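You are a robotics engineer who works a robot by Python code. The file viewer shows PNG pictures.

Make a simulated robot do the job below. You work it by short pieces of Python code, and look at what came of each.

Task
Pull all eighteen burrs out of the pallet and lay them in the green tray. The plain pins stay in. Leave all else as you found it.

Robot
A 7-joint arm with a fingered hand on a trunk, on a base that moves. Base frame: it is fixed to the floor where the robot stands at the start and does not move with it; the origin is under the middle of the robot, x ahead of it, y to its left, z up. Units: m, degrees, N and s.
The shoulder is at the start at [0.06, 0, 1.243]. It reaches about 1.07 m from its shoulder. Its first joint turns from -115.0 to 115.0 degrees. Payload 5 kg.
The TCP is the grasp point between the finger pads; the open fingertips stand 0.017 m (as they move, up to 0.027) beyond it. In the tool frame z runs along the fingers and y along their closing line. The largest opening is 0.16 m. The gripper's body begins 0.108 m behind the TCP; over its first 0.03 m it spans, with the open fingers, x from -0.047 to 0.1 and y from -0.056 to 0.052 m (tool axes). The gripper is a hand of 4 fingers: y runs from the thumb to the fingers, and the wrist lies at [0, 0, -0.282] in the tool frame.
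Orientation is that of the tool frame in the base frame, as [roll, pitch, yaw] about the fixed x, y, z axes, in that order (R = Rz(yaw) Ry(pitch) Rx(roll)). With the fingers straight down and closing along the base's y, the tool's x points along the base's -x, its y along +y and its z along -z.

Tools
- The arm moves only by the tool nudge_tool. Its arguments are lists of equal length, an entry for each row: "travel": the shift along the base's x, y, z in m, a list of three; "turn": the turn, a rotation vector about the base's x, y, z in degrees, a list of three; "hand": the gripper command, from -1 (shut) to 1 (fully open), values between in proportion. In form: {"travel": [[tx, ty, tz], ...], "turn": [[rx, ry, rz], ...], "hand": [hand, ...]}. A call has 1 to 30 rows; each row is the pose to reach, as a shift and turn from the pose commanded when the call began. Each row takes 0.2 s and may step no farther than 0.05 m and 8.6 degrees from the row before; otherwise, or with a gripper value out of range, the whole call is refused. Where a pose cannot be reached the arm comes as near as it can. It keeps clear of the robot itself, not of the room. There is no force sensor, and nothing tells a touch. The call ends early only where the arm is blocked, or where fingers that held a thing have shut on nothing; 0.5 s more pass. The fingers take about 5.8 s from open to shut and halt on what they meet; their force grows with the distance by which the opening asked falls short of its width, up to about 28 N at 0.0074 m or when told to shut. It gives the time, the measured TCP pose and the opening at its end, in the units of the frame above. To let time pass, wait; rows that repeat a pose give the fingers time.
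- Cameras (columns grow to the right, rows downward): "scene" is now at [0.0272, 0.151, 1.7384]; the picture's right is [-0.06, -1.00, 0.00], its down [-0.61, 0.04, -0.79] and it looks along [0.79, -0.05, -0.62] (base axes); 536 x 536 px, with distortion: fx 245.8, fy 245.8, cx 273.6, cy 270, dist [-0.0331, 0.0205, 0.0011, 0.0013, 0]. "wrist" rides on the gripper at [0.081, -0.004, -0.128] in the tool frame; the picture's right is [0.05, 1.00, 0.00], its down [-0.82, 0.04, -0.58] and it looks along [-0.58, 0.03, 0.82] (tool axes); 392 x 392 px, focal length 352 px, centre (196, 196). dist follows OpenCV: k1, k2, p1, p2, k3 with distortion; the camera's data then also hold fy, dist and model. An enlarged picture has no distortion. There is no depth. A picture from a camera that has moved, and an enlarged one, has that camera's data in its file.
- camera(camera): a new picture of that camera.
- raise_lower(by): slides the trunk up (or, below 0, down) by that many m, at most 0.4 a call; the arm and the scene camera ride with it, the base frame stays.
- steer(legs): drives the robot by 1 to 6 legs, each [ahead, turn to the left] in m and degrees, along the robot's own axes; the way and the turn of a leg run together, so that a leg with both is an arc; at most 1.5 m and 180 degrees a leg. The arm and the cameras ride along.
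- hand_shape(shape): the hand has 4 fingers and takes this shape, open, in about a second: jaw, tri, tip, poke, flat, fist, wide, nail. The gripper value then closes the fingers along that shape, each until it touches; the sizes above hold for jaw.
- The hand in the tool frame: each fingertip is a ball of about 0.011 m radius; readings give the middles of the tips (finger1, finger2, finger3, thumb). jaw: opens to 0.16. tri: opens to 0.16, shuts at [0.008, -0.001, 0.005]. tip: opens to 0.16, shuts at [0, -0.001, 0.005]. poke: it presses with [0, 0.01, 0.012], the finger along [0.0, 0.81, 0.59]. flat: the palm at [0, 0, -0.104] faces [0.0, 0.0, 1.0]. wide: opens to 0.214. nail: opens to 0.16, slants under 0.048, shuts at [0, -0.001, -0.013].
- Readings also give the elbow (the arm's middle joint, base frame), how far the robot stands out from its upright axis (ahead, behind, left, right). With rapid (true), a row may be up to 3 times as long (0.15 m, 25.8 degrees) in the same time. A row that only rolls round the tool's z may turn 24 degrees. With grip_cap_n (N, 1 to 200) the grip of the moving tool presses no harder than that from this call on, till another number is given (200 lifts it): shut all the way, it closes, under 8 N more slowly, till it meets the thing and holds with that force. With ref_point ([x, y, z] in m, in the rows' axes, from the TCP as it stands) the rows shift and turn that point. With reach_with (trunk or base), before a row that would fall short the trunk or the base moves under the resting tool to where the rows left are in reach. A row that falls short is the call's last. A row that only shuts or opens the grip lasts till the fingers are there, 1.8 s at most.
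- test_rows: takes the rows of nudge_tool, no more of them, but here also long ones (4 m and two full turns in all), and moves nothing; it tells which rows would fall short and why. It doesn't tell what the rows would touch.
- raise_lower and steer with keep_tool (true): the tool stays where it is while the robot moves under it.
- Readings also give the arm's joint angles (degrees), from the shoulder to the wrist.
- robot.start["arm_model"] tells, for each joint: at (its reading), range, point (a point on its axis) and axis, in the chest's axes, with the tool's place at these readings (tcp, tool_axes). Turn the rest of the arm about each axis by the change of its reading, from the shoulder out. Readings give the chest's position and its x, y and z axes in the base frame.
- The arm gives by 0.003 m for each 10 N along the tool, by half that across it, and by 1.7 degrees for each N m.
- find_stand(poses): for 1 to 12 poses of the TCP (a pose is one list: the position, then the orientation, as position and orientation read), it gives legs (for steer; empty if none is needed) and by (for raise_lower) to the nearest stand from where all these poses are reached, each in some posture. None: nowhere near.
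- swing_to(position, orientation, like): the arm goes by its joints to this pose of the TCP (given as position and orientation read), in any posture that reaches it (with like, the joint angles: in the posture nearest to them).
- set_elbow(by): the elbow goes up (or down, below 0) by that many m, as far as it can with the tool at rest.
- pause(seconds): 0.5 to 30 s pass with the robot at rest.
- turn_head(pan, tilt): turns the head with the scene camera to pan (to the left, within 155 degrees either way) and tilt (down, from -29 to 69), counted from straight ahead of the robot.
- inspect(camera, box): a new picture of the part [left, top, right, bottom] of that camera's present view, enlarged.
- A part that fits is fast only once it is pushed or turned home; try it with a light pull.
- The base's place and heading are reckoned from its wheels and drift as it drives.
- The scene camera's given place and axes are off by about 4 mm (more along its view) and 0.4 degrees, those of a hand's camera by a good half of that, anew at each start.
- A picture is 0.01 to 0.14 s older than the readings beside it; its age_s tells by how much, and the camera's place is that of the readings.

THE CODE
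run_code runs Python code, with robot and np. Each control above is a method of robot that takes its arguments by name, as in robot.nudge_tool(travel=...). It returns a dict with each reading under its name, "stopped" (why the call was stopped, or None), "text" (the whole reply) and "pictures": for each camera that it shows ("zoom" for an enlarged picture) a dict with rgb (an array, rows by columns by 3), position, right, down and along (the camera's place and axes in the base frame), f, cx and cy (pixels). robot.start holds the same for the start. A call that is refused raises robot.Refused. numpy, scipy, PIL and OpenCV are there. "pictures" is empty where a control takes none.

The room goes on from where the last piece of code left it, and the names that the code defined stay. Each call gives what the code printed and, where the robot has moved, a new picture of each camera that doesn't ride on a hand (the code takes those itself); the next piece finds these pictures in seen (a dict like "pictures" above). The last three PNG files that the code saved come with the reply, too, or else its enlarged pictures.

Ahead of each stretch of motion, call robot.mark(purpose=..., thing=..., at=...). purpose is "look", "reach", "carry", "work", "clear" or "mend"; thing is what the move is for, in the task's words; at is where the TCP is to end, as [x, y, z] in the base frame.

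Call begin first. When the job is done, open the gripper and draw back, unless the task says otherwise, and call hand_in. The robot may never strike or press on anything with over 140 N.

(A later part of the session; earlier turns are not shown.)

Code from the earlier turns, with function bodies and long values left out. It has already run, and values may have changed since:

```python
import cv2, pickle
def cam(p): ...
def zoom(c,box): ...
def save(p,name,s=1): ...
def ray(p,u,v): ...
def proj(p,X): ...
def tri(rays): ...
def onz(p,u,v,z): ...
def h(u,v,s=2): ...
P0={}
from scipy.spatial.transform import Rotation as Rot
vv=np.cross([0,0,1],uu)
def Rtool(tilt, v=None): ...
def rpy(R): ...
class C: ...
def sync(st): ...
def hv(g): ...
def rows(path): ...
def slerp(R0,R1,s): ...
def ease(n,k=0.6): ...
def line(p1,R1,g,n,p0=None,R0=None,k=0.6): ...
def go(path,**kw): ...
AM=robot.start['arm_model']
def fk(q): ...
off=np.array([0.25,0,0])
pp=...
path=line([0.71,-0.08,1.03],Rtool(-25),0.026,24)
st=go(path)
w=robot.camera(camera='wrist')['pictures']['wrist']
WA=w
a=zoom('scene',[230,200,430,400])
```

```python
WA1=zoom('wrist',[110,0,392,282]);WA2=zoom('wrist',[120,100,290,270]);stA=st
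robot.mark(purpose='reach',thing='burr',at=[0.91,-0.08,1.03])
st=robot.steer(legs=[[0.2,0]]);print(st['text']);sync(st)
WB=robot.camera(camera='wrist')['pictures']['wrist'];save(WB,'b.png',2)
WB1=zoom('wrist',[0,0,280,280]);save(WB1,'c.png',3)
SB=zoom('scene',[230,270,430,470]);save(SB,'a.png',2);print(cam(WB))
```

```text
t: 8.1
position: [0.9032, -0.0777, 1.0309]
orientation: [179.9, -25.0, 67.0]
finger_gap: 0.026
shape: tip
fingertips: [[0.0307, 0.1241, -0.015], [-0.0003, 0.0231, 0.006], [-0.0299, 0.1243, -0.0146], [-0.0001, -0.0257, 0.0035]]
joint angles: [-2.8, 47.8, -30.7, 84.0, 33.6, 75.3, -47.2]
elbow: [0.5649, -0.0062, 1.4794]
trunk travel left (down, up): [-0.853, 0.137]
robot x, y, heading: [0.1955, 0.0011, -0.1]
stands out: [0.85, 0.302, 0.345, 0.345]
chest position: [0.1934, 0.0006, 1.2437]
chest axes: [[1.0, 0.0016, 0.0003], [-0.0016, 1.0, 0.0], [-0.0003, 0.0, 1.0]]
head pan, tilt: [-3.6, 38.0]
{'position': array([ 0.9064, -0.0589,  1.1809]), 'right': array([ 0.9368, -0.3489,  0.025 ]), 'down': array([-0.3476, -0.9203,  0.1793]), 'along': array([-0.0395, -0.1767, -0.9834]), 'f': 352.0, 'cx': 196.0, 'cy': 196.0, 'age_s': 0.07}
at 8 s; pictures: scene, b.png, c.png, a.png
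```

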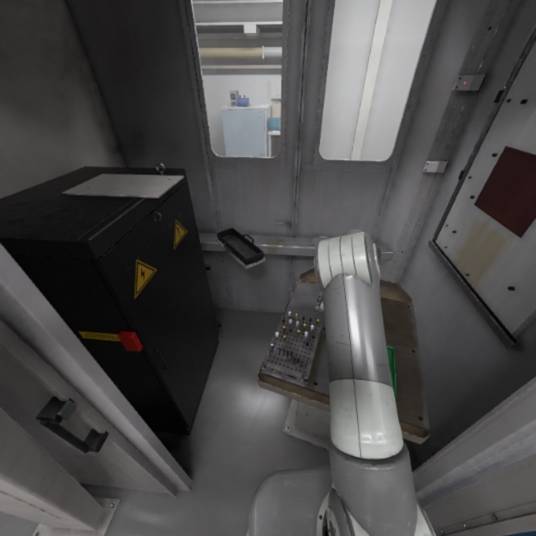

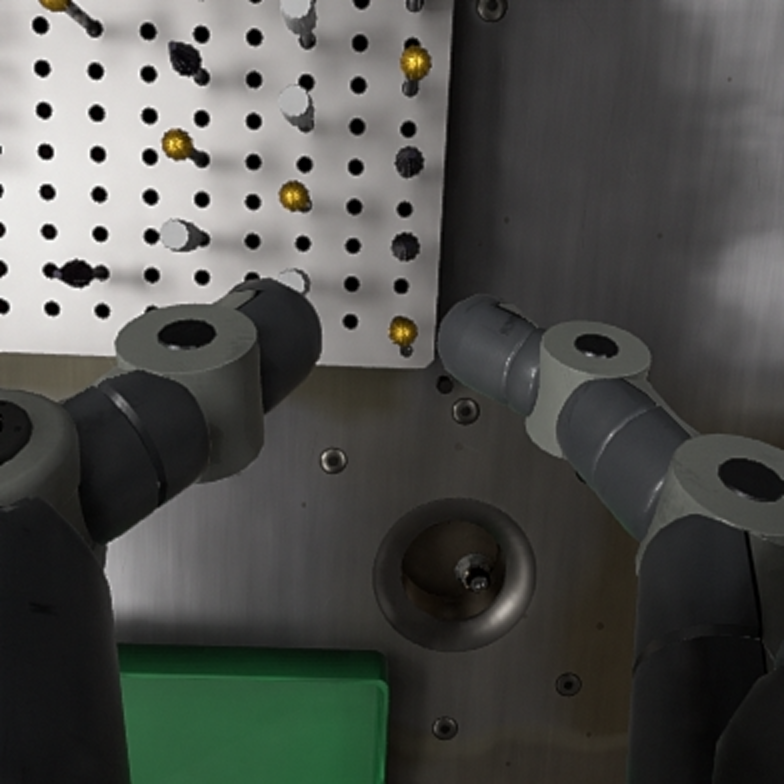

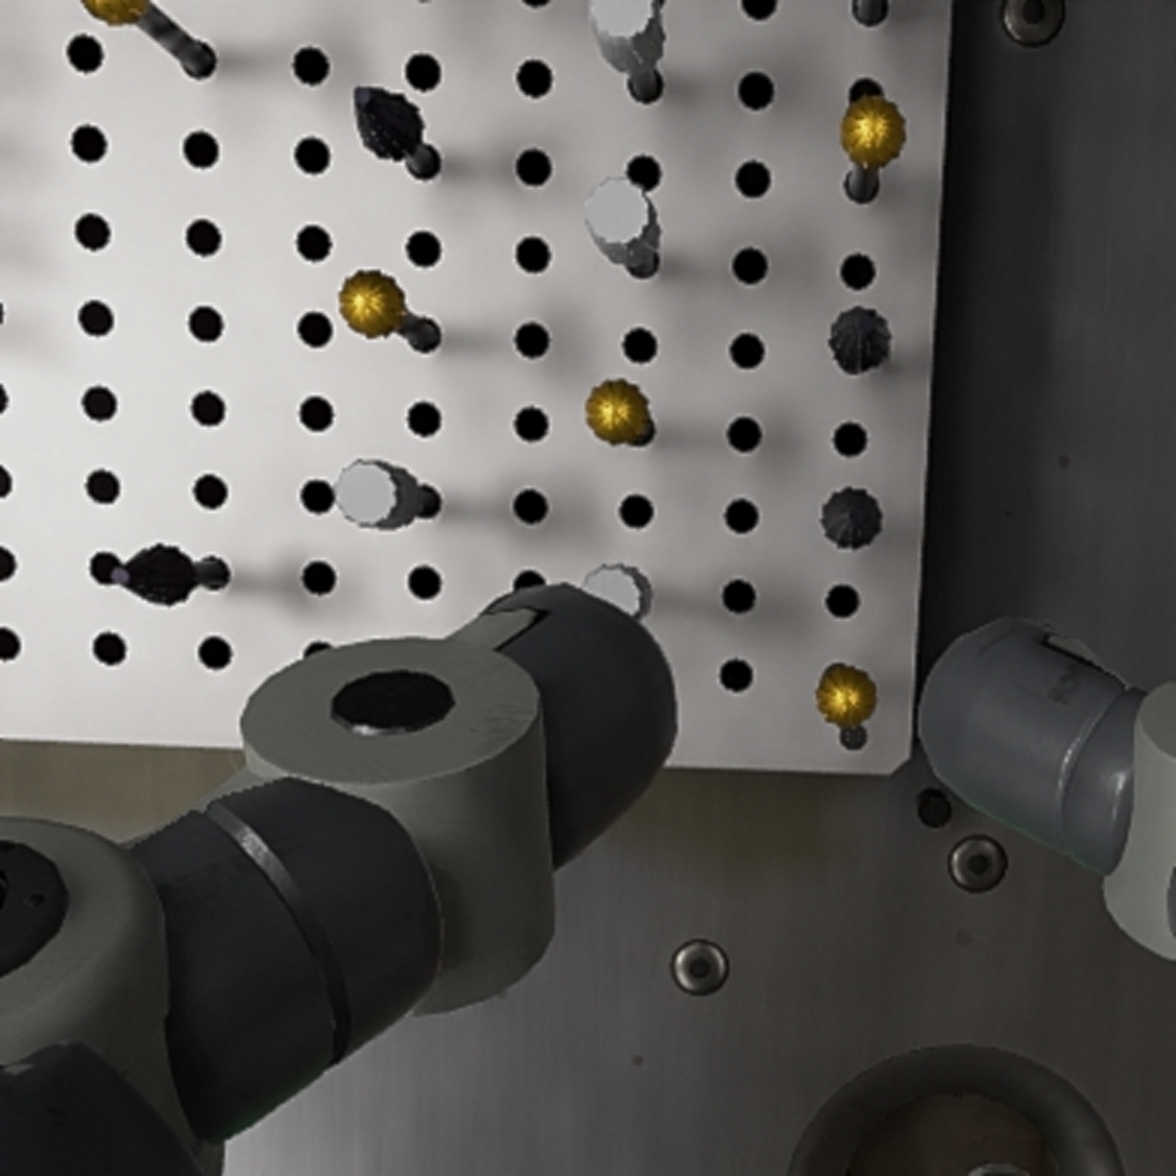

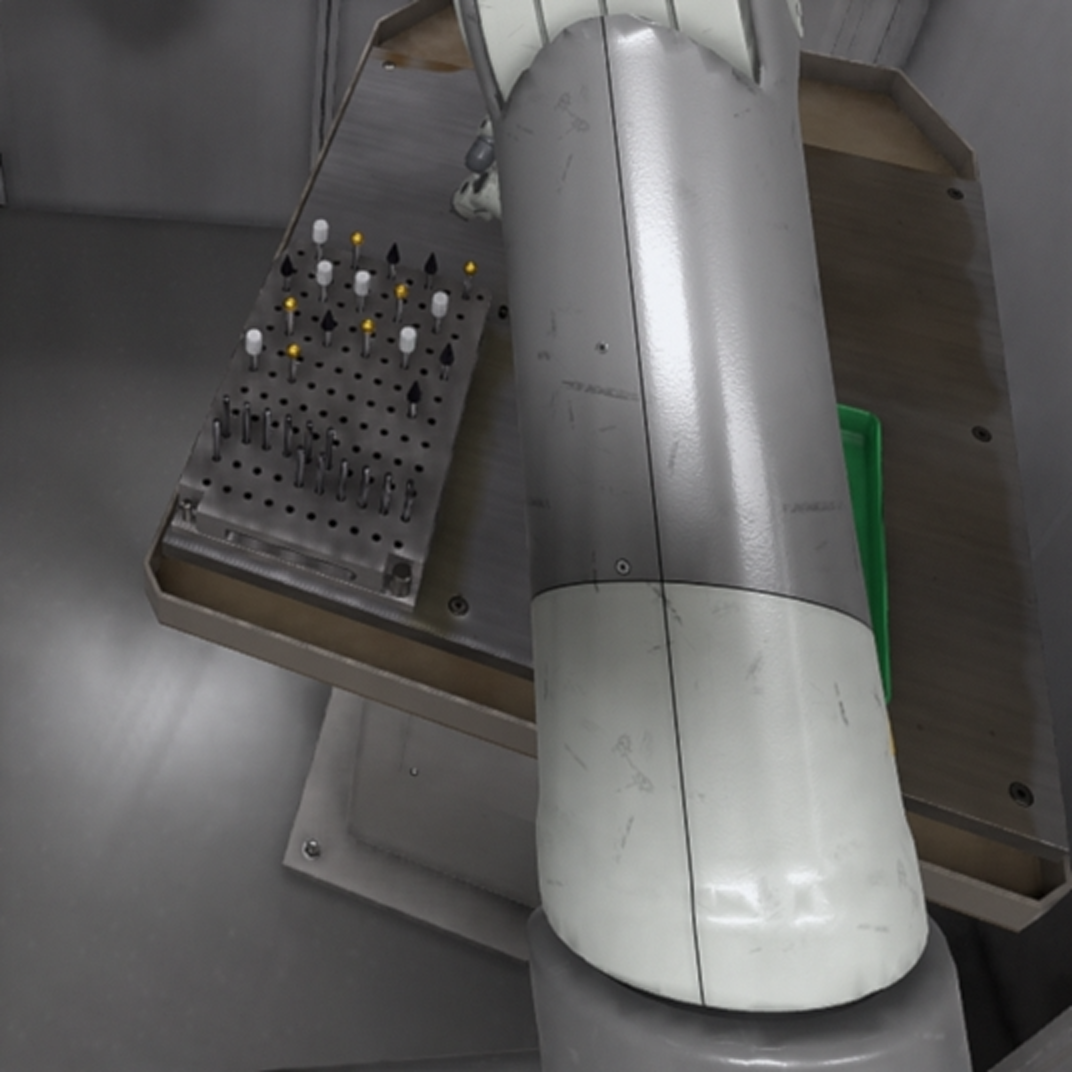

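```python
from scipy.optimize import least_squares
UP=np.array([0,0,1.])
G=dict(o=P0['G2'].copy(),a=np.arctan2(vv[1],vv[0]),pu=0.016,pv=0.021)
def gaxes(G): 
    v=np.array([np.cos(G['a']),np.sin(G['a']),0]);return np.cross(v,UP),v
def gpt(G,c,r):
    u,v=gaxes(G);return G['o']+np.multiply.outer((np.array(c)-9)*G['pu'],u)-np.multiply.outer(np.array(r)*G['pv'],v)
CR={'W1':(1,0),'G1':(3,0),'K1':(5,0),'K2':(7,0),'G2':(9,0),'K3':(0,2),'W2':(2,2),'W3':(4,2),'G3':(6,2),'W4':(8,2),'G4':(1,4),'K4':(3,4),'G5':(5,4),'W5':(7,4),'K5':(9,4),'W6':(0,6),'G6':(2,6),'K6':(8,6)}
def holes(p,G,tol=0.006):
    g=cv2.cvtColor(p['rgb'],cv2.COLOR_RGB2GRAY).astype(np.float32)
    dist=p['position'][2]-G['o'][2];rad=0.003*p['f']/dist
    k=int(rad*3.5)|1
    bg=cv2.morphologyEx(cv2.GaussianBlur(g,(0,0),1),cv2.MORPH_CLOSE,cv2.getStructuringElement(cv2.MORPH_ELLIPSE,(k,k)))
    m=((g<0.5*bg)&(bg>50)).astype(np.uint8)
    n,l,s,c=cv2.connectedComponentsWithStats(m);out=[];u,v=gaxes(G)
    for i in range(1,n):
        a=s[i,4];w_,h_=s[i,2],s[i,3]
        if s[i,0]==0 or s[i,1]==0 or s[i,0]+w_>=g.shape[1] or s[i,1]+h_>=g.shape[0]: continue
        if not(0.6*np.pi*rad**2<a<1.6*np.pi*rad**2) or max(w_,h_)>1.3*min(w_,h_) or a<0.68*w_*h_: continue
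        px=c[i]+0.5;X=onz(p,*px,G['o'][2]);d=X-G['o']
        cc=round(d@u/G['pu'])+9;rr=round(-d@v/G['pv'])
        if 0<=cc<=9 and 0<=rr<=11 and np.linalg.norm(X-gpt(G,cc,rr))<tol: out.append((cc,rr,*px))
    return np.array(out)
def fitgrid(p,G,H=None,freez=True):
    H=holes(p,G) if H is None else H
    def f(x):
        g=dict(G,o=np.array([x[0],x[1],x[2] if freez else G['o'][2]]),a=x[3])
        return (proj(p,gpt(g,H[:,0],H[:,1]))-H[:,2:]).ravel()
    s=least_squares(f,[*G['o'],G['a']],loss='soft_l1',x_scale=0.001)
    return dict(G,o=np.array([s.x[0],s.x[1],s.x[2] if freez else G['o'][2]]),a=s.x[3]),len(H),np.sqrt(np.mean(s.fun**2))
def pnp(p,G,H=None):
    H=holes(p,G) if H is None else H
    X=gpt(G,H[:,0],H[:,1]);Rc=np.stack([p['right'],p['down'],p['along']],1)
    def mk(x):
        R=Rot.from_rotvec(x[3:]).as_matrix()@Rc
        return dict(p,position=p['position']+x[:3],right=R[:,0],down=R[:,1],along=R[:,2])
    s=least_squares(lambda x:(proj(mk(x),X)-H[:,2:]).ravel(),np.zeros(6),loss='soft_l1',f_scale=0.3,x_scale=0.001)
    return mk(s.x),s.x,np.sqrt(np.mean(s.fun**2))
for p in (WA,WA1,WB,WB1):
    g,n,e=fitgrid(p,G);print(g['o'].round(4),np.degrees(g['a']).round(2),n,e)
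    q,x,e=pnp(p,g);print('  pnp',x[:3].round(4),np.degrees(x[3:]).round(2),e)
def toolR(st): return Rot.from_euler('xyz',st['orientation'],degrees=True).as_matrix()
def drawtips(p,st,s=2):
    im=cv2.resize(p['rgb'],None,fx=s,fy=s,interpolation=cv2.INTER_CUBIC)
    for t in (st['fingertips'][1],st['fingertips'][3]):
        X=np.array(st['position'])+toolR(st)@np.array(t);c=proj(p,X)*s;r=0.011*p['f']/((X-p['position'])@p['along'])*s
        cv2.circle(im,(int(c[0]),int(c[1])),int(r),(255,0,0),1)
    c=proj(p,st['position'])*s;cv2.drawMarker(im,(int(c[0]),int(c[1])),(255,0,0),cv2.MARKER_CROSS,12,1)
    return im
Z=zoom('wrist',[120,100,270,250]);save(drawtips(Z,st),'a.png')
print(toolR(st).T@(Z['position']-np.array(st['position'])), toolR(stA).T@(WA['position']-np.array(stA['position'])))
```

```text
[ 0.9114 -0.0852  0.878 ] -23.02 24 0.11661266367421476
  pnp [-0.0011 -0.0023 -0.0009] [ 0.44 -0.22 -0.  ] 0.10754148772497456
[ 0.9114 -0.0852  0.878 ] -23.01 24 0.13640916085076815
  pnp [-0.0013 -0.0031 -0.0011] [ 0.59 -0.25  0.01] 0.11645973350615903
Traceback (most recent call last):
  File "code11", line 40, in <module>
    g,n,e=fitgrid(p,G);print(g['o'].round(4),np.degrees(g['a']).round(2),n,e)
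          ~~~~~~~^^^^^
  File "code11", line 29, in fitgrid
    s=least_squares(f,[*G['o'],G['a']],loss='soft_l1',x_scale=0.001)
  File "code11", line 28, in f
    return (proj(p,gpt(g,H[:,0],H[:,1]))-H[:,2:]).ravel()
                         ~^^^^^
IndexError: too many indices for array: array is 1-dimensional, but 2 were indexed
at 8 s; pictures: none, as the robot has not moved
```

```python
G['o'][2]=0.876
X=onz(WB1,842/3,601/3,0.876);print(X,gpt(G,8,0))
G['o']=G['o']+X-gpt(G,8,0)
for p in (WB,WB1):
    g,n,e=fitgrid(p,G);print(g['o'].round(4),np.degrees(g['a']).round(2),n,e)
    q,x,e=pnp(p,g);print('  pnp',x[:3].round(4),np.degrees(x[3:]).round(2),e)
GB=g
def toolR(st): return Rot.from_euler('xyz',st['orientation'],degrees=True).as_matrix()
def drawtips(p,st,s=2):
    im=cv2.resize(p['rgb'],None,fx=s,fy=s,interpolation=cv2.INTER_CUBIC)
    for t in (st['fingertips'][1],st['fingertips'][3]):
        X=np.array(st['position'])+toolR(st)@np.array(t);c=proj(p,X)*s;r=0.011*p['f']/((X-p['position'])@p['along'])*s
        cv2.circle(im,(int(c[0]),int(c[1])),int(r),(255,0,0),1)
    c=proj(p,st['position'])*s;cv2.drawMarker(im,(int(c[0]),int(c[1])),(255,0,0),cv2.MARKER_CROSS,12,1)
    return im
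Z=zoom('wrist',[120,100,270,250]);save(drawtips(Z,st),'a.png')
print(toolR(st).T@(Z['position']-np.array(st['position'])), toolR(stA).T@(WA['position']-np.array(stA['position'])))
SB1=zoom('scene',[262,305,326,369]);save(SB1,'b.png',2);stB=st
```

```text
[ 0.91384303 -0.07182552  0.876     ] [ 0.92321311 -0.07011814  0.876     ]
[ 0.9074 -0.0867  0.8778] -22.99 44 0.15706427848498683
  pnp [-0.0032 -0.0006  0.0007] [ 0.1  -0.58 -0.07] 0.13072537632184686
[ 0.9074 -0.0867  0.8778] -22.98 44 0.2051760007146663
  pnp [-0.0033 -0.0012  0.0005] [ 0.21 -0.59 -0.08] 0.16176441400768768
[ 0.08021003 -0.00417654 -0.12811162] [ 0.08181917 -0.00551537 -0.12761365]
at 8 s; pictures: a.png, b.png
```

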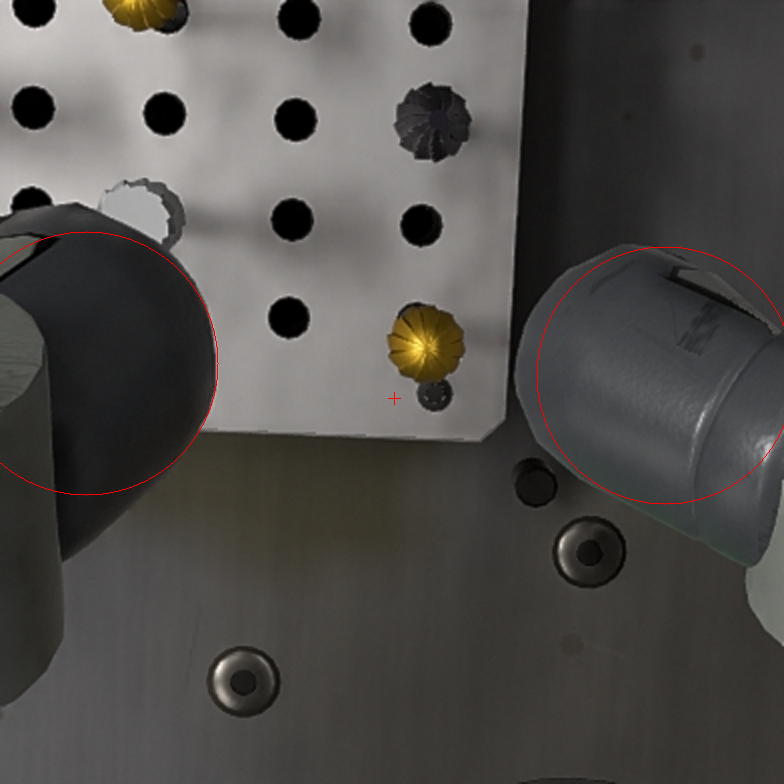

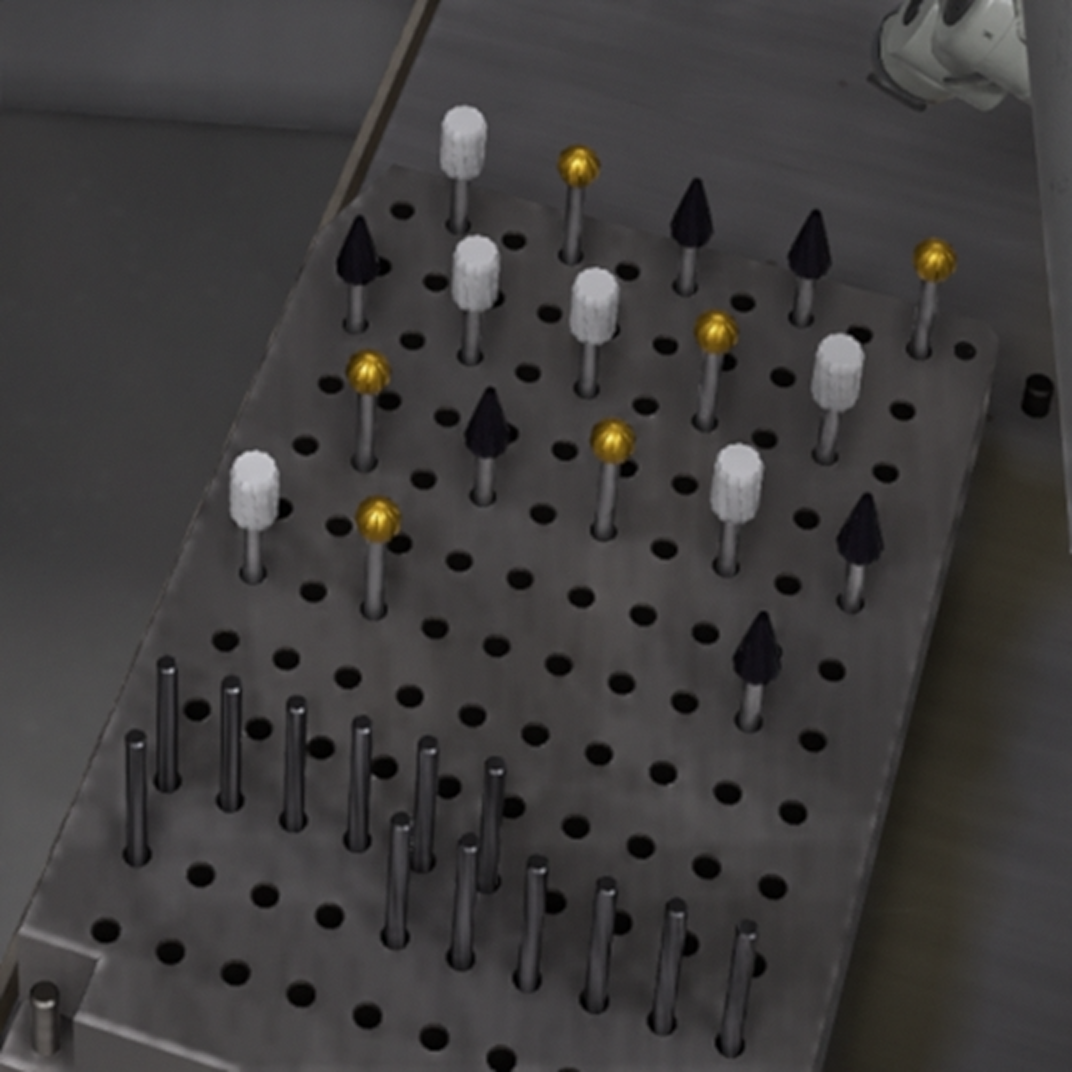

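```python
PC=np.array([(366/2-Z['cx'])/Z['f'],(365/2-Z['cy'])/Z['f'],1])*0.156
def pinch(p): return p['position']+np.stack([p['right'],p['down'],p['along']],1)@PC
G=GB;uu,vv=gaxes(G)
HZ={'G':0.0355,'W':0.035,'K':0.0285}
def head(k,G): return gpt(G,*CR[k])+UP*HZ[k[0]]
RG=C.R.copy()
print(RG.T@(pinch(WB)-C.p), head('G2',G)-pinch(WB))
OFF=pinch(WB)-C.p
tgt=head('G2',G)-OFF
robot.mark(purpose='reach',thing='burr',at=[float(x) for x in tgt])
st=go(line(tgt+[0,0,0.024],RG,0.026,5));print(st['text'])
def look(k=None,box=[40,0,340,300]):
    p=zoom('wrist',box);g,n,e=fitgrid(p,G)
    d=head(k,g)-pinch(p) if k else np.zeros(3)
    print('grid',g['o'].round(4),np.degrees(g['a']).round(2),n,round(e,2),'d(u,v,z) mm',(np.array([d@uu,d@vv,d[2]])*1000).round(1))
    return p,g,d
p,g,d=look('G2');save(drawtips(p,st),'a.png');print(pinch(p)-C.p,OFF)
```

```text
[-0.00048358 -0.00241355  0.00590103] [ 0.00563811 -0.01181956 -0.1120111 ]
t: 9.6
position: [0.9109, -0.0905, 0.9414]
orientation: [180.0, -25.0, 67.0]
finger_gap: 0.026
shape: tip
fingertips: [[0.0307, 0.1241, -0.015], [-0.0003, 0.0231, 0.006], [-0.0299, 0.1243, -0.0146], [-0.0001, -0.0257, 0.0035]]
joint angles: [1.1, 56.5, -26.8, 81.2, 39.3, 69.3, -50.1]
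elbow: [0.5931, -0.0247, 1.4279]
joints allow a turn about the tool's z of: [250.0, -180.0]
trunk travel left (down, up): [-0.853, 0.137]
robot x, y, heading: [0.1954, 0.0011, -0.1]
stands out: [0.857, 0.302, 0.345, 0.345]
chest position: [0.1936, 0.0005, 1.2437]
chest axes: [[1.0, 0.0017, 0.0], [-0.0017, 1.0, 0.0001], [0.0, -0.0001, 1.0]]
head pan, tilt: [-3.6, 38.0]
grid [ 0.9085 -0.084   0.8788] -23.01 12 0.16 d(u,v,z) mm [ -0.9  -1.7 -23.1]
[ 0.00084962  0.00404848 -0.0054968 ] [-0.00140832  0.00283286 -0.00555633]
at 10 s; pictures: scene, a.png
```

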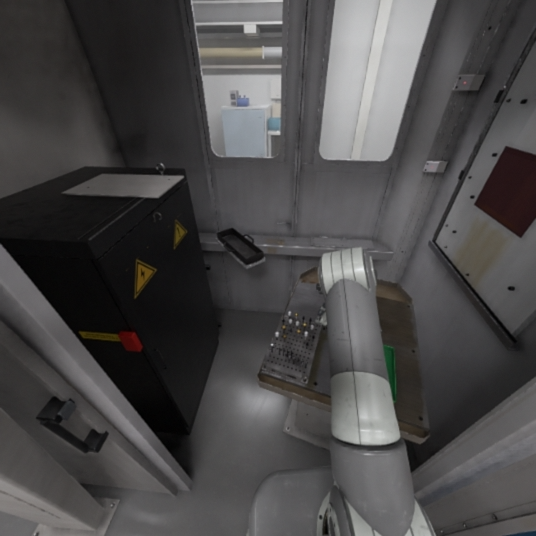

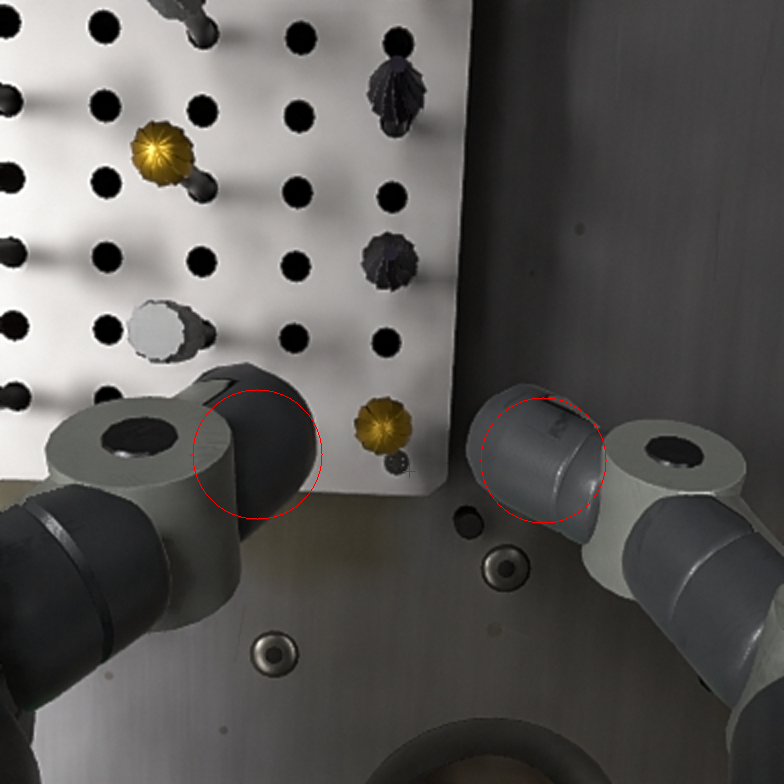

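```python
st=go(line(C.p+d,RG,0.026,3))
p,g,d=look('G2');save(drawtips(p,st),'a.png')
s=zoom('scene',[280,300,345,365]);save(s,'b.png',2)
print(st['position'],C.p)
```

```text
grid [ 0.9077 -0.086   0.8767] -22.95 12 0.17 d(u,v,z) mm [ 0.9  1.  -1.1]
[0.9077, -0.0876, 0.9195] [ 0.90761592 -0.08800038  0.91983488]
at 11 s; pictures: scene, a.png, b.png
```

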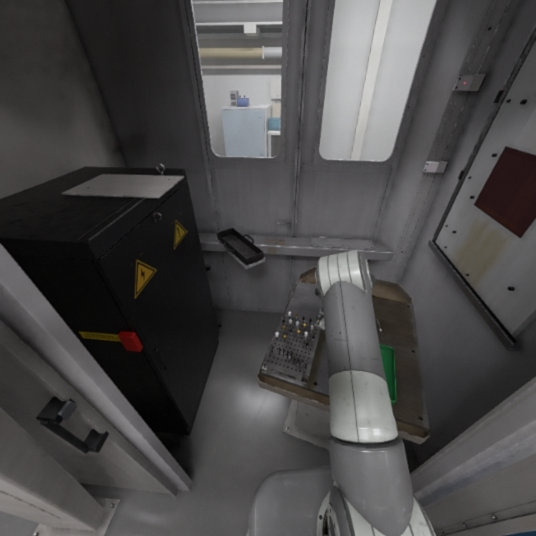

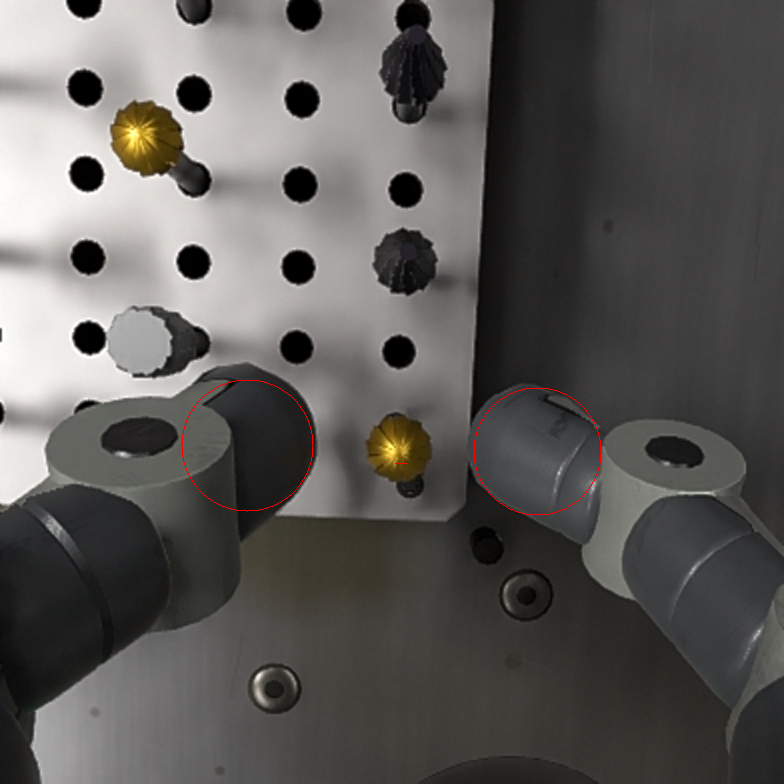

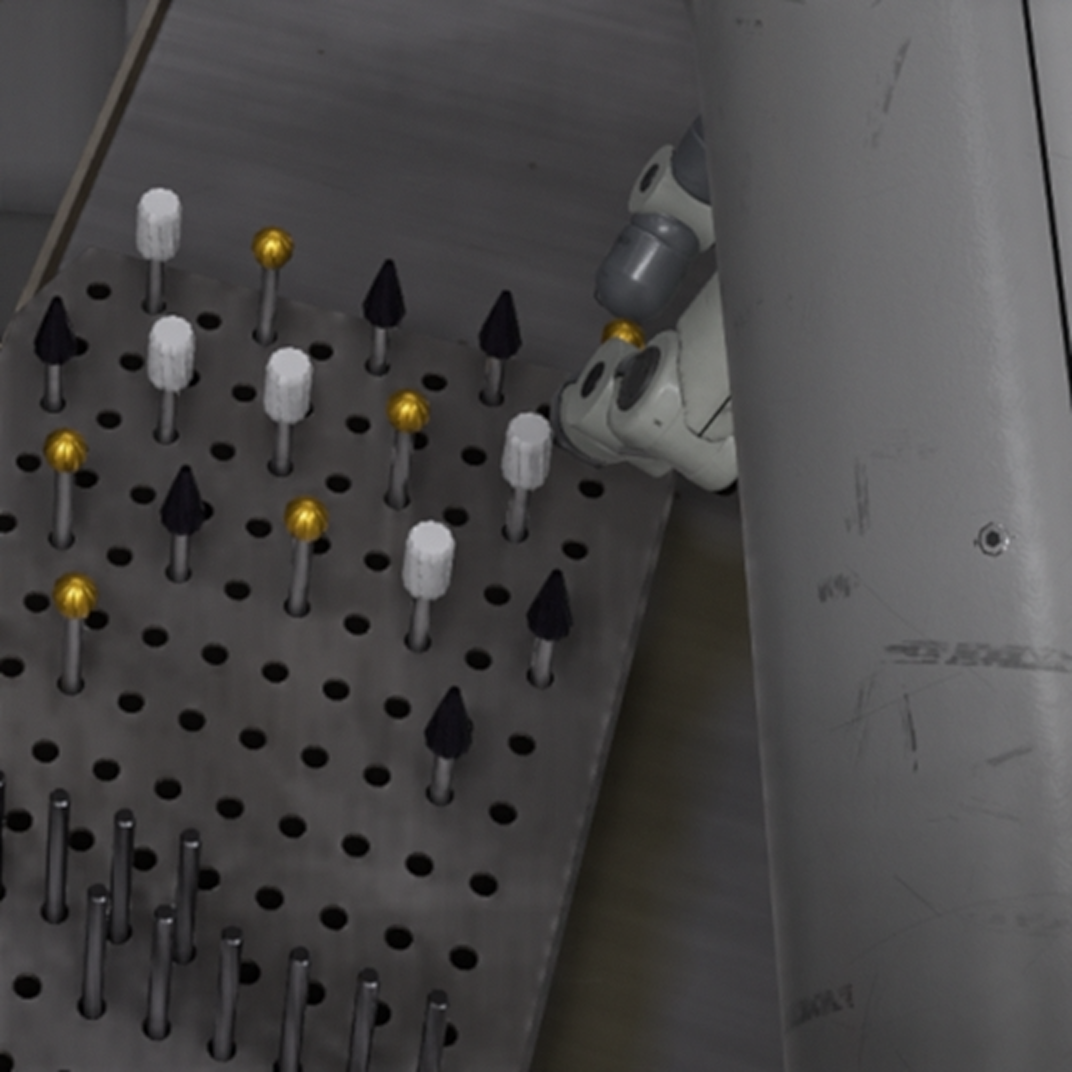

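```python
tg=C.p+d*np.array([0.7,0.7,1])
st=go([(tg,RG,0.0),(tg,RG,0.0)],grip_cap_n=12);print(st['text'])
p,g,d=look('G2');save(drawtips(p,st),'a.png')
s=zoom('scene',[280,300,345,365]);save(s,'b.png',2)
```

```text
t: 11.4
position: [0.909, -0.0889, 0.9171]
orientation: [179.9, -25.0, 67.0]
finger_gap: 0.0098
shape: tip
fingertips: [[0.0307, 0.1241, -0.015], [0.0003, 0.014, 0.006], [-0.0299, 0.1243, -0.0146], [0.0002, -0.0171, 0.0035]]
joint angles: [0.7, 58.9, -27.0, 81.4, 42.2, 67.8, -51.6]
elbow: [0.606, -0.0166, 1.4134]
joints allow a turn about the tool's z of: [250.0, -180.0]
trunk travel left (down, up): [-0.853, 0.137]
robot x, y, heading: [0.1954, 0.0011, -0.1]
stands out: [0.855, 0.302, 0.345, 0.345]
chest position: [0.1938, 0.0009, 1.2447]
chest axes: [[1.0, 0.0017, -0.0001], [-0.0017, 1.0, 0.0], [0.0001, 0.0, 1.0]]
head pan, tilt: [-3.6, 38.0]
grid [ 0.9083 -0.086   0.8775] -23.05 13 0.17 d(u,v,z) mm [0.2 0.8 1. ]
at 11 s; pictures: scene, a.png, b.png
```

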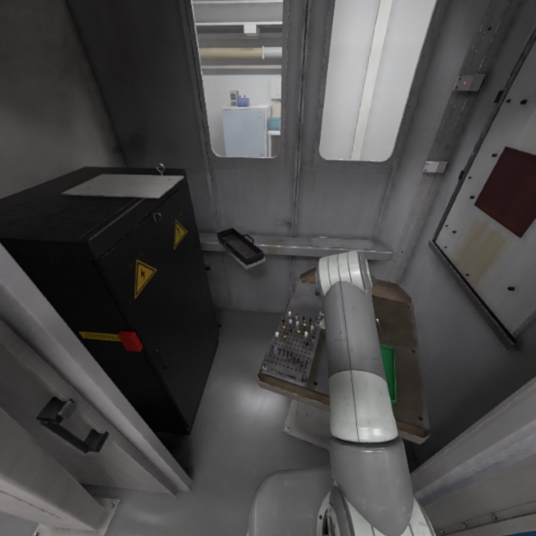

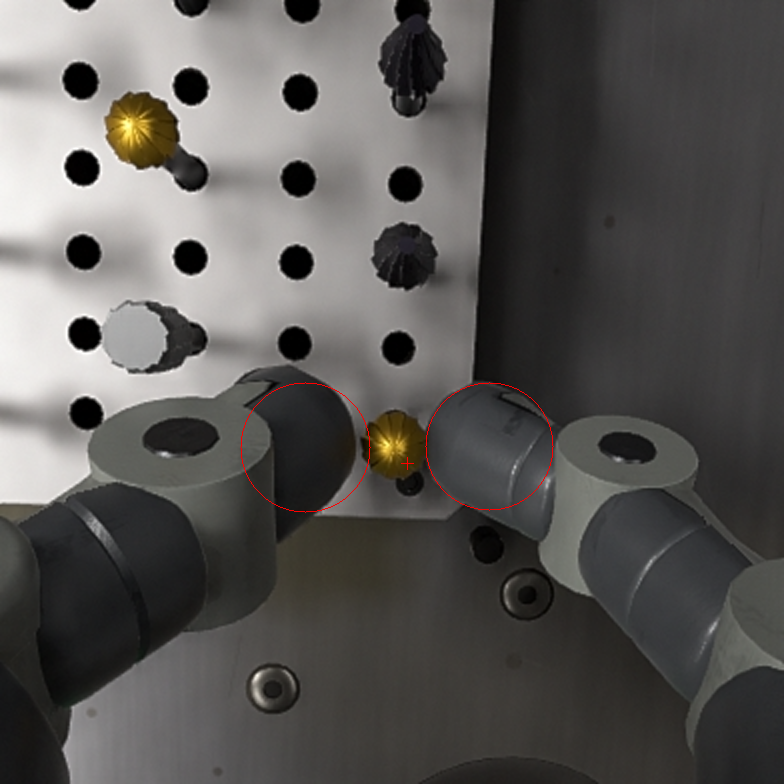

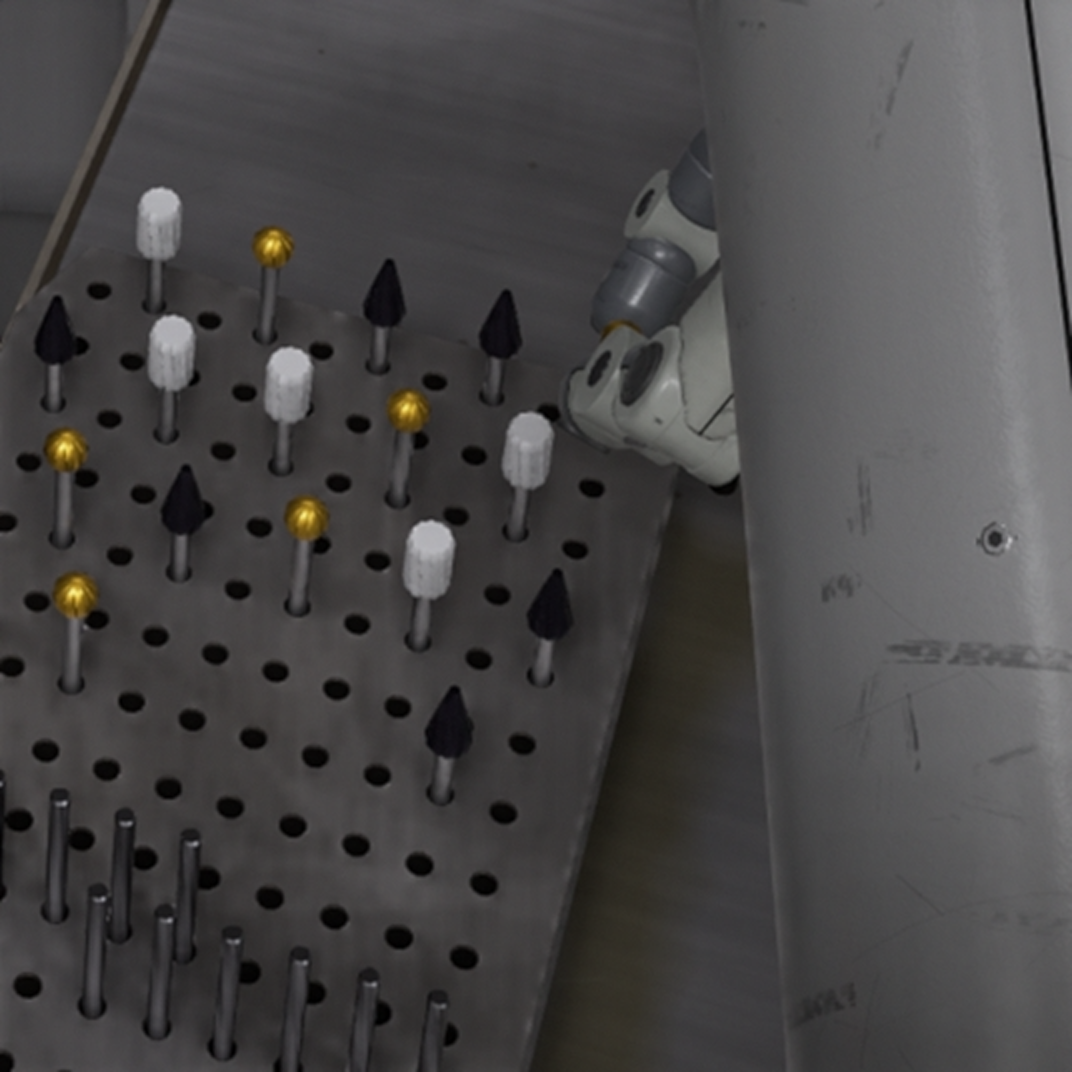

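```python
CG={'G2':C.p.copy()}
p0=C.p.copy()
robot.mark(purpose='work',thing='burr',at=[float(x) for x in p0+[0,0,0.075]])
st=go([(p0+UP*z,RG,0.0) for z in (0.004,0.011,0.02,0.03,0.042,0.06,0.075)]);print(st['text'])
p,g,d=look('G2');save(drawtips(p,st),'a.png')
s=zoom('scene',[280,290,345,355]);save(s,'b.png',2)
```

```text
t: 13.3
position: [0.908, -0.0886, 0.9939]
orientation: [179.8, -24.9, 67.0]
finger_gap: 0.0055
shape: tip
fingertips: [[0.0304, 0.0953, 0.0052], [0.0003, 0.0093, 0.0048], [-0.0301, 0.0967, 0.0028], [-0.0001, -0.0141, 0.002]]
joint angles: [-0.5, 51.7, -28.9, 82.3, 35.7, 73.0, -48.4]
elbow: [0.5759, -0.0132, 1.4571]
joints allow a turn about the tool's z of: [250.0, -180.0]
trunk travel left (down, up): [-0.853, 0.137]
robot x, y, heading: [0.1954, 0.0011, -0.1]
stands out: [0.831, 0.302, 0.345, 0.345]
chest position: [0.1938, 0.0008, 1.2447]
chest axes: [[1.0, 0.0017, -0.0001], [-0.0017, 1.0, 0.0001], [0.0001, -0.0001, 1.0]]
head pan, tilt: [-3.6, 38.0]
grid [ 0.9075 -0.0854  0.8791] -23.08 26 0.22 d(u,v,z) mm [  0.7   0.3 -76.1]
at 13 s; pictures: scene, a.png, b.png
```

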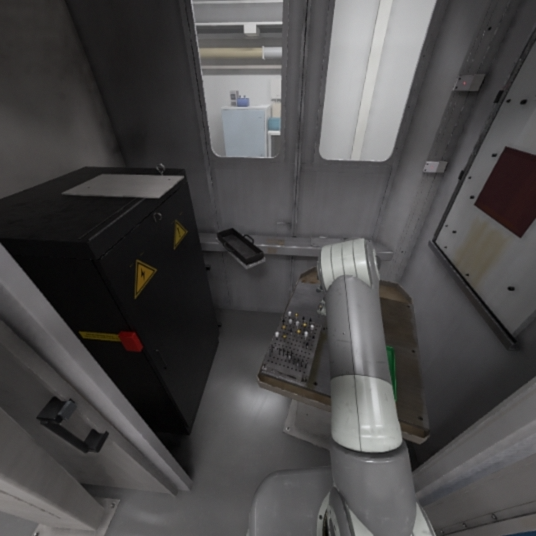

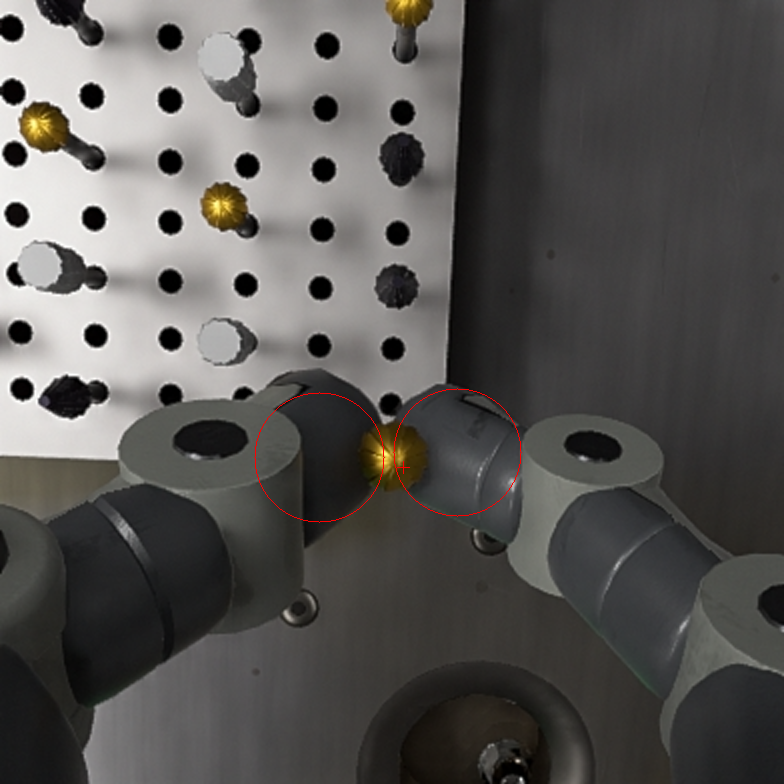

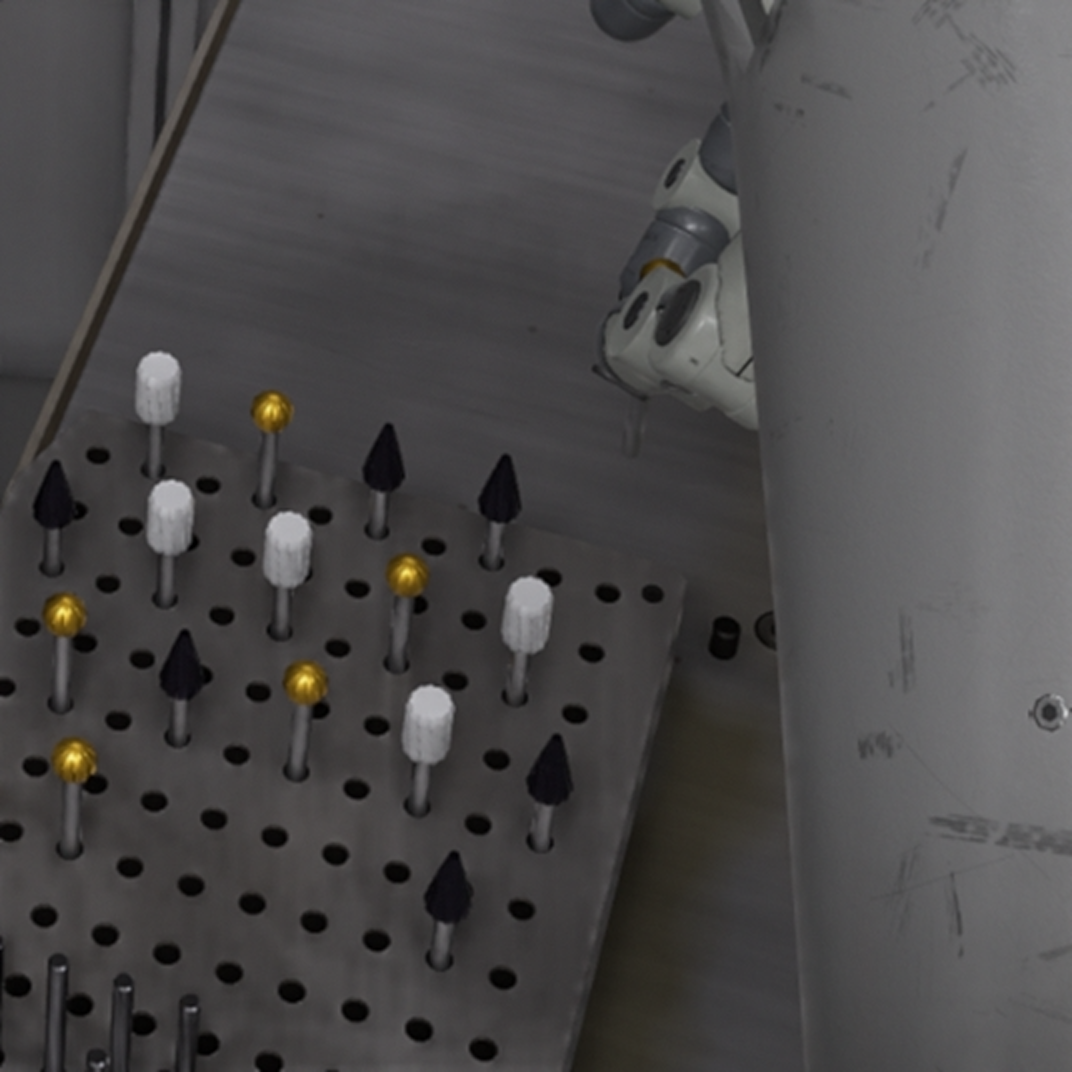

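```python
def onvert(p,u_,v_,X):
    o,d=ray(p,u_,v_);s_=((X-o)[:2]@d[:2])/(d[:2]@d[:2]);return o+s_*d
Hs=np.array([(9,0,608,594),(0,0,98,455),(2,0,208,485),(6,0,434,546),(9,1,591,653),(9,2,575,714),(7,1,473,620),(5,1,357,589),(3,1,243,557),(9,5,521,909),(9,6,502,978),(9,7,483,1049),(3,7,112,940),(2,7,44,915),(4,5,213,819),(6,5,335,854)],float)
Hs=np.delete(Hs,12,0);Hs[:,2:]/=2
G['o']=np.array([0.9079,-0.0856,0.878])
sc,x,e=pnp(s,G,Hs);print(x.round(4),e)
X=gpt(G,9,0)
print('ball centre',onvert(sc,661/2,281/2,X),'end',onvert(sc,630/2,451/2,X),'pinch',pinch(p))
print('G1 centre',onvert(sc,272/2,411/2,gpt(G,3,0))-G['o'],'K2 tip',onvert(sc,506/2,455/2,gpt(G,7,0))-G['o'],'K2 base',onvert(sc,500/2,508/2,gpt(G,7,0))-G['o'],'W4 top',onvert(sc,529/2,592/2,gpt(G,8,2))-G['o'],'W4 bot',onvert(sc,526/2,638/2,gpt(G,8,2))-G['o'])
def uv(X): d=np.array(X)-G['o'];return np.array([d@uu,d@vv,X[2]])
def xyz(u_,v_,z): X=G['o']+u_*uu+v_*vv;X[2]=z;return X
sh=np.array([0.9079-0.9114,-0.0856+0.0852,0])
for z in (0.833,0.836):
    print(z,'screwB WB',uv(onz(WB,333/2,460/2,z)).round(4),'WA',uv(onz(WA,708/2,320/2,z)+sh).round(4))
Xs,e=tri([ray(WB,333/2,460/2),(WA['position']+sh,ray(WA,708/2,320/2)[1])]);print(Xs,e)
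zr=Xs[2]+0.03
print('rim far left',uv(onz(WB,387/2,682/2,zr)).round(4),'rim near left',uv(onz(WA,294/2,527/2,zr)+sh).round(4))
print('rim right',uv(onz(SB,880/2,413/2,zr)).round(4),uv(onz(SB,891/2,690/2,zr)).round(4), 'G2 in SB',uv(onz(SB,470/2,267/2,0.878+0.036)).round(4))
print(robot.camera(camera='wrist')['text'])
```

```text
[-0.0018 -0.0055  0.0079  0.0009  0.0041  0.0042] 0.15595896271718537
ball centre [ 0.9078395  -0.0857799   0.99988203] end [ 0.90802477 -0.08522802  0.93562283] pinch [ 0.90750297 -0.08460976  0.9907226 ]
G1 centre [0.03744715 0.08818646 0.03662662] K2 tip [0.01250212 0.02948423 0.04368009] K2 base [0.01239994 0.02913008 0.02239543] W4 top [-0.03232815  0.03142554  0.04290753] W4 bot [-0.03261477  0.03048821  0.02468464]
0.833 screwB WB [ 0.0755 -0.0288  0.833 ] WA [ 0.0734 -0.0264  0.833 ]
0.836 screwB WB [ 0.0746 -0.0286  0.836 ] WA [ 0.0732 -0.0279  0.836 ]
[ 0.85276886 -0.14207214  0.838261  ] [0.000459811198403223, 0.00045981119840322556]
rim far left [0.1765 0.0025 0.8683] rim near left [ 0.1749 -0.2259  0.8683]
rim right [0.3211 0.0028 0.8683] [ 0.3206 -0.217   0.8683] G2 in SB [-3.40e-03  8.00e-04  9.14e-01]
taken
at 13 s; pictures: none, as the robot has not moved
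```

```python
PT=np.array([0,-0.0018,0.0052])   # pinch point in the tool frame
ZF=0.839;ZR=0.867
def Rw(tilt,lean=0): return Rot.from_rotvec(uu*np.radians(lean)).as_matrix()@Rtool(tilt,vv)
def tcp(P,R): return np.array(P)-R@PT
def handpts(gap,squeezed):
    S=[]
    def chain(name,x,pts):
        pts=[np.array([x,*q]) for q in pts]
        for a,b in zip(pts,pts[1:]):
            for t in (0,.33,.66): S.append((name,a+(b-a)*t,0.012))
        for q in pts[1:]:
            for sx in (-1,1):
                for an in np.arange(0,6.28,0.785): S.append((name+'j',q+[sx*0.015,0.013*np.cos(an),0.013*np.sin(an)],0.001))
    o=gap/2+0.011
    chain('f2',0,[(o-0.001,0.006),(o+0.012,-0.016),(o+0.032,-0.048),(0.03,-0.105)])
    chain('th',0,[(-o-0.002,0.004),(-o-0.018,-0.018),(-o-0.045,-0.048),(-0.04,-0.11)])
    for x in (-0.03,0.03):
        chain('sp',x,[(0.096,0.004),(0.086,-0.018),(0.066,-0.05),(0.03,-0.105)] if squeezed else [(0.124,-0.014),(0.108,-0.032),(0.08,-0.058),(0.03,-0.105)])
    for x in (-0.047,0.05,0.1):
        for y in (-0.056,-0.02,0.02,0.052):
            for z in (-0.108,-0.135,-0.16): S.append(('body',np.array([x,y,z]),0.002))
    return [s[0] for s in S],np.array([s[1] for s in S]),np.array([s[2] for s in S])
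left=set(CR)-{'G2'}
PINS=[(c,9) for c in range(6)]+[(0,10)]+[(c,10) for c in range(4,10)]
def boxd(Q,lo,hi):
    d=np.maximum(np.array(lo)-Q,Q-np.array(hi));return np.linalg.norm(np.maximum(d,0),axis=1)+np.minimum(d.max(1),0)
def cyld(Q,c,r,rad,top):
    a=np.hypot(Q[:,0]-(c-9)*0.016,Q[:,1]+r*0.021)-rad;b=Q[:,2]-top
    return np.hypot(np.maximum(a,0),np.maximum(b,0))+np.minimum(np.maximum(a,b),0)
def clearance(path,squeezed,burr=0,skip=(),tg=-25):
    res={}
    full=[]
    for a,b in zip(path,path[1:]):
        for t in (0,.33,.66): full.append((a[0]+(b[0]-a[0])*t,slerp(a[1],b[1],t),b[2]))
    for p,R,g in full+[path[-1]]:
        n,X,r=handpts(max(g,0.008),squeezed);n=list(n)
        if burr:
            dn=Rw(tg).T@-UP;X=np.vstack([X,[PT+dn*burr*t for t in (.4,.6,.8,1)]]);r=np.r_[r,[0.0025]*4];n+=['burr']*4
        W=p+X@R.T;D=W-G['o'];Q=np.stack([D@uu,D@vv,W[:,2]],1)
        ob={'floor':Q[:,2]-ZF,'pallet':boxd(Q,[-0.165,-0.25,0.8],[0.02,0.014,0.878])+np.array([k=='burr' for k in n]),
            'wall':np.min([boxd(Q,[0.173,-0.226,.8],[0.178,0.004,ZR]),boxd(Q,[0.319,-0.226,.8],[0.325,0.004,ZR]),boxd(Q,[0.173,-0.226,.8],[0.325,-0.22,ZR]),boxd(Q,[0.173,-0.001,.8],[0.325,0.004,ZR])],0),
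            'burrs':np.min([cyld(Q,*CR[k],0.006,0.922) for k in left if k not in skip]+[cyld(Q,*k,0.0025,0.925) for k in PINS],0)}
        for k,dd in ob.items():
            dd=dd-r
            for grp in ('burr','hand'):
                m=np.array([(q=='burr')==(grp=='burr') for q in n])
                if not m.any() or (k=='pallet' and grp=='burr'): continue
                i=np.where(m)[0][dd[m].argmin()];kk=k+('/b' if grp=='burr' else '')
                if kk not in res or dd[i]*1000<res[kk][0]: res[kk]=(round(float(dd[i]*1000),1),n[i])
    return res
print(Rw(0,20)@[0,1,0])
for v_,lean in [(-0.025,15),(-0.05,18),(-0.08,20),(-0.1,20),(-0.125,16),(-0.15,12),(-0.17,10),(-0.19,10)]:
    R=Rw(40,lean);P=xyz(0.235,v_,0.868)
    print(v_,lean,clearance([(tcp(P,R),R,0.01)],True,0.06),clearance([(tcp(P,R),R,0.024)],False))
```

```text
[ 0.86509558 -0.36692214  0.34202014]
-0.025 15 {'floor/b': (2.0, 'burr'), 'floor': (13.7, 'th'), 'pallet': (46.4, 'body'), 'wall/b': (14.9, 'burr'), 'wall': (-3.0, 'f2'), 'burrs/b': (255.5, 'burr'), 'burrs': (45.1, 'body')} {'floor': (11.9, 'th'), 'pallet': (46.4, 'body'), 'wall': (-5.4, 'f2'), 'burrs': (45.1, 'body')}
-0.05 18 {'floor/b': (2.4, 'burr'), 'floor': (12.9, 'th'), 'pallet': (43.7, 'body'), 'wall/b': (27.1, 'burr'), 'wall': (13.0, 'thj'), 'burrs/b': (250.9, 'burr'), 'burrs': (44.3, 'body')} {'floor': (10.7, 'th'), 'pallet': (43.7, 'body'), 'wall': (11.9, 'thj'), 'burrs': (44.3, 'body')}
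-0.08 20 {'floor/b': (2.7, 'burr'), 'floor': (12.3, 'th'), 'pallet': (42.0, 'body'), 'wall/b': (27.1, 'burr'), 'wall': (9.8, 'spj'), 'burrs/b': (248.4, 'burr'), 'burrs': (45.8, 'body')} {'floor': (9.9, 'th'), 'pallet': (42.0, 'body'), 'wall': (10.8, 'thj'), 'burrs': (45.8, 'body')}
-0.1 20 {'floor/b': (2.7, 'burr'), 'floor': (12.3, 'th'), 'pallet': (42.0, 'body'), 'wall/b': (27.1, 'burr'), 'wall': (5.2, 'sp'), 'burrs/b': (248.6, 'burr'), 'burrs': (48.3, 'body')} {'floor': (9.9, 'th'), 'pallet': (42.0, 'body'), 'wall': (10.8, 'thj'), 'burrs': (48.3, 'body')}
-0.125 16 {'floor/b': (2.1, 'burr'), 'floor': (13.4, 'th'), 'pallet': (45.5, 'body'), 'wall/b': (27.1, 'burr'), 'wall': (12.3, 'spj'), 'burrs/b': (251.1, 'burr'), 'burrs': (49.0, 'body')} {'floor': (11.5, 'th'), 'pallet': (45.5, 'body'), 'wall': (12.7, 'thj'), 'burrs': (49.0, 'body')}
-0.15 12 {'floor/b': (1.7, 'burr'), 'floor': (14.5, 'th'), 'pallet': (49.1, 'body'), 'wall/b': (27.1, 'burr'), 'wall': (8.5, 'spj'), 'burrs/b': (256.1, 'burr'), 'burrs': (48.0, 'body')} {'floor': (13.1, 'th'), 'pallet': (49.1, 'body'), 'wall': (7.0, 'thj'), 'burrs': (48.0, 'body')}
-0.17 10 {'floor/b': (1.5, 'burr'), 'floor': (15.1, 'th'), 'pallet': (50.9, 'body'), 'wall/b': (27.1, 'burr'), 'wall': (3.2, 'thj'), 'burrs/b': (255.1, 'burr'), 'burrs': (48.9, 'body')} {'floor': (13.9, 'th'), 'pallet': (50.9, 'body'), 'wall': (-1.1, 'thj'), 'burrs': (48.9, 'body')}
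-0.19 10 {'floor/b': (1.5, 'burr'), 'floor': (15.1, 'th'), 'pallet': (51.0, 'body'), 'wall/b': (27.1, 'burr'), 'wall': (-3.6, 'th'), 'burrs/b': (252.7, 'burr'), 'burrs': (48.4, 'body')} {'floor': (13.9, 'th'), 'pallet': (51.0, 'body'), 'wall': (-9.4, 'th'), 'burrs': (48.4, 'body')}
at 13 s; pictures: none, as the robot has not moved
```

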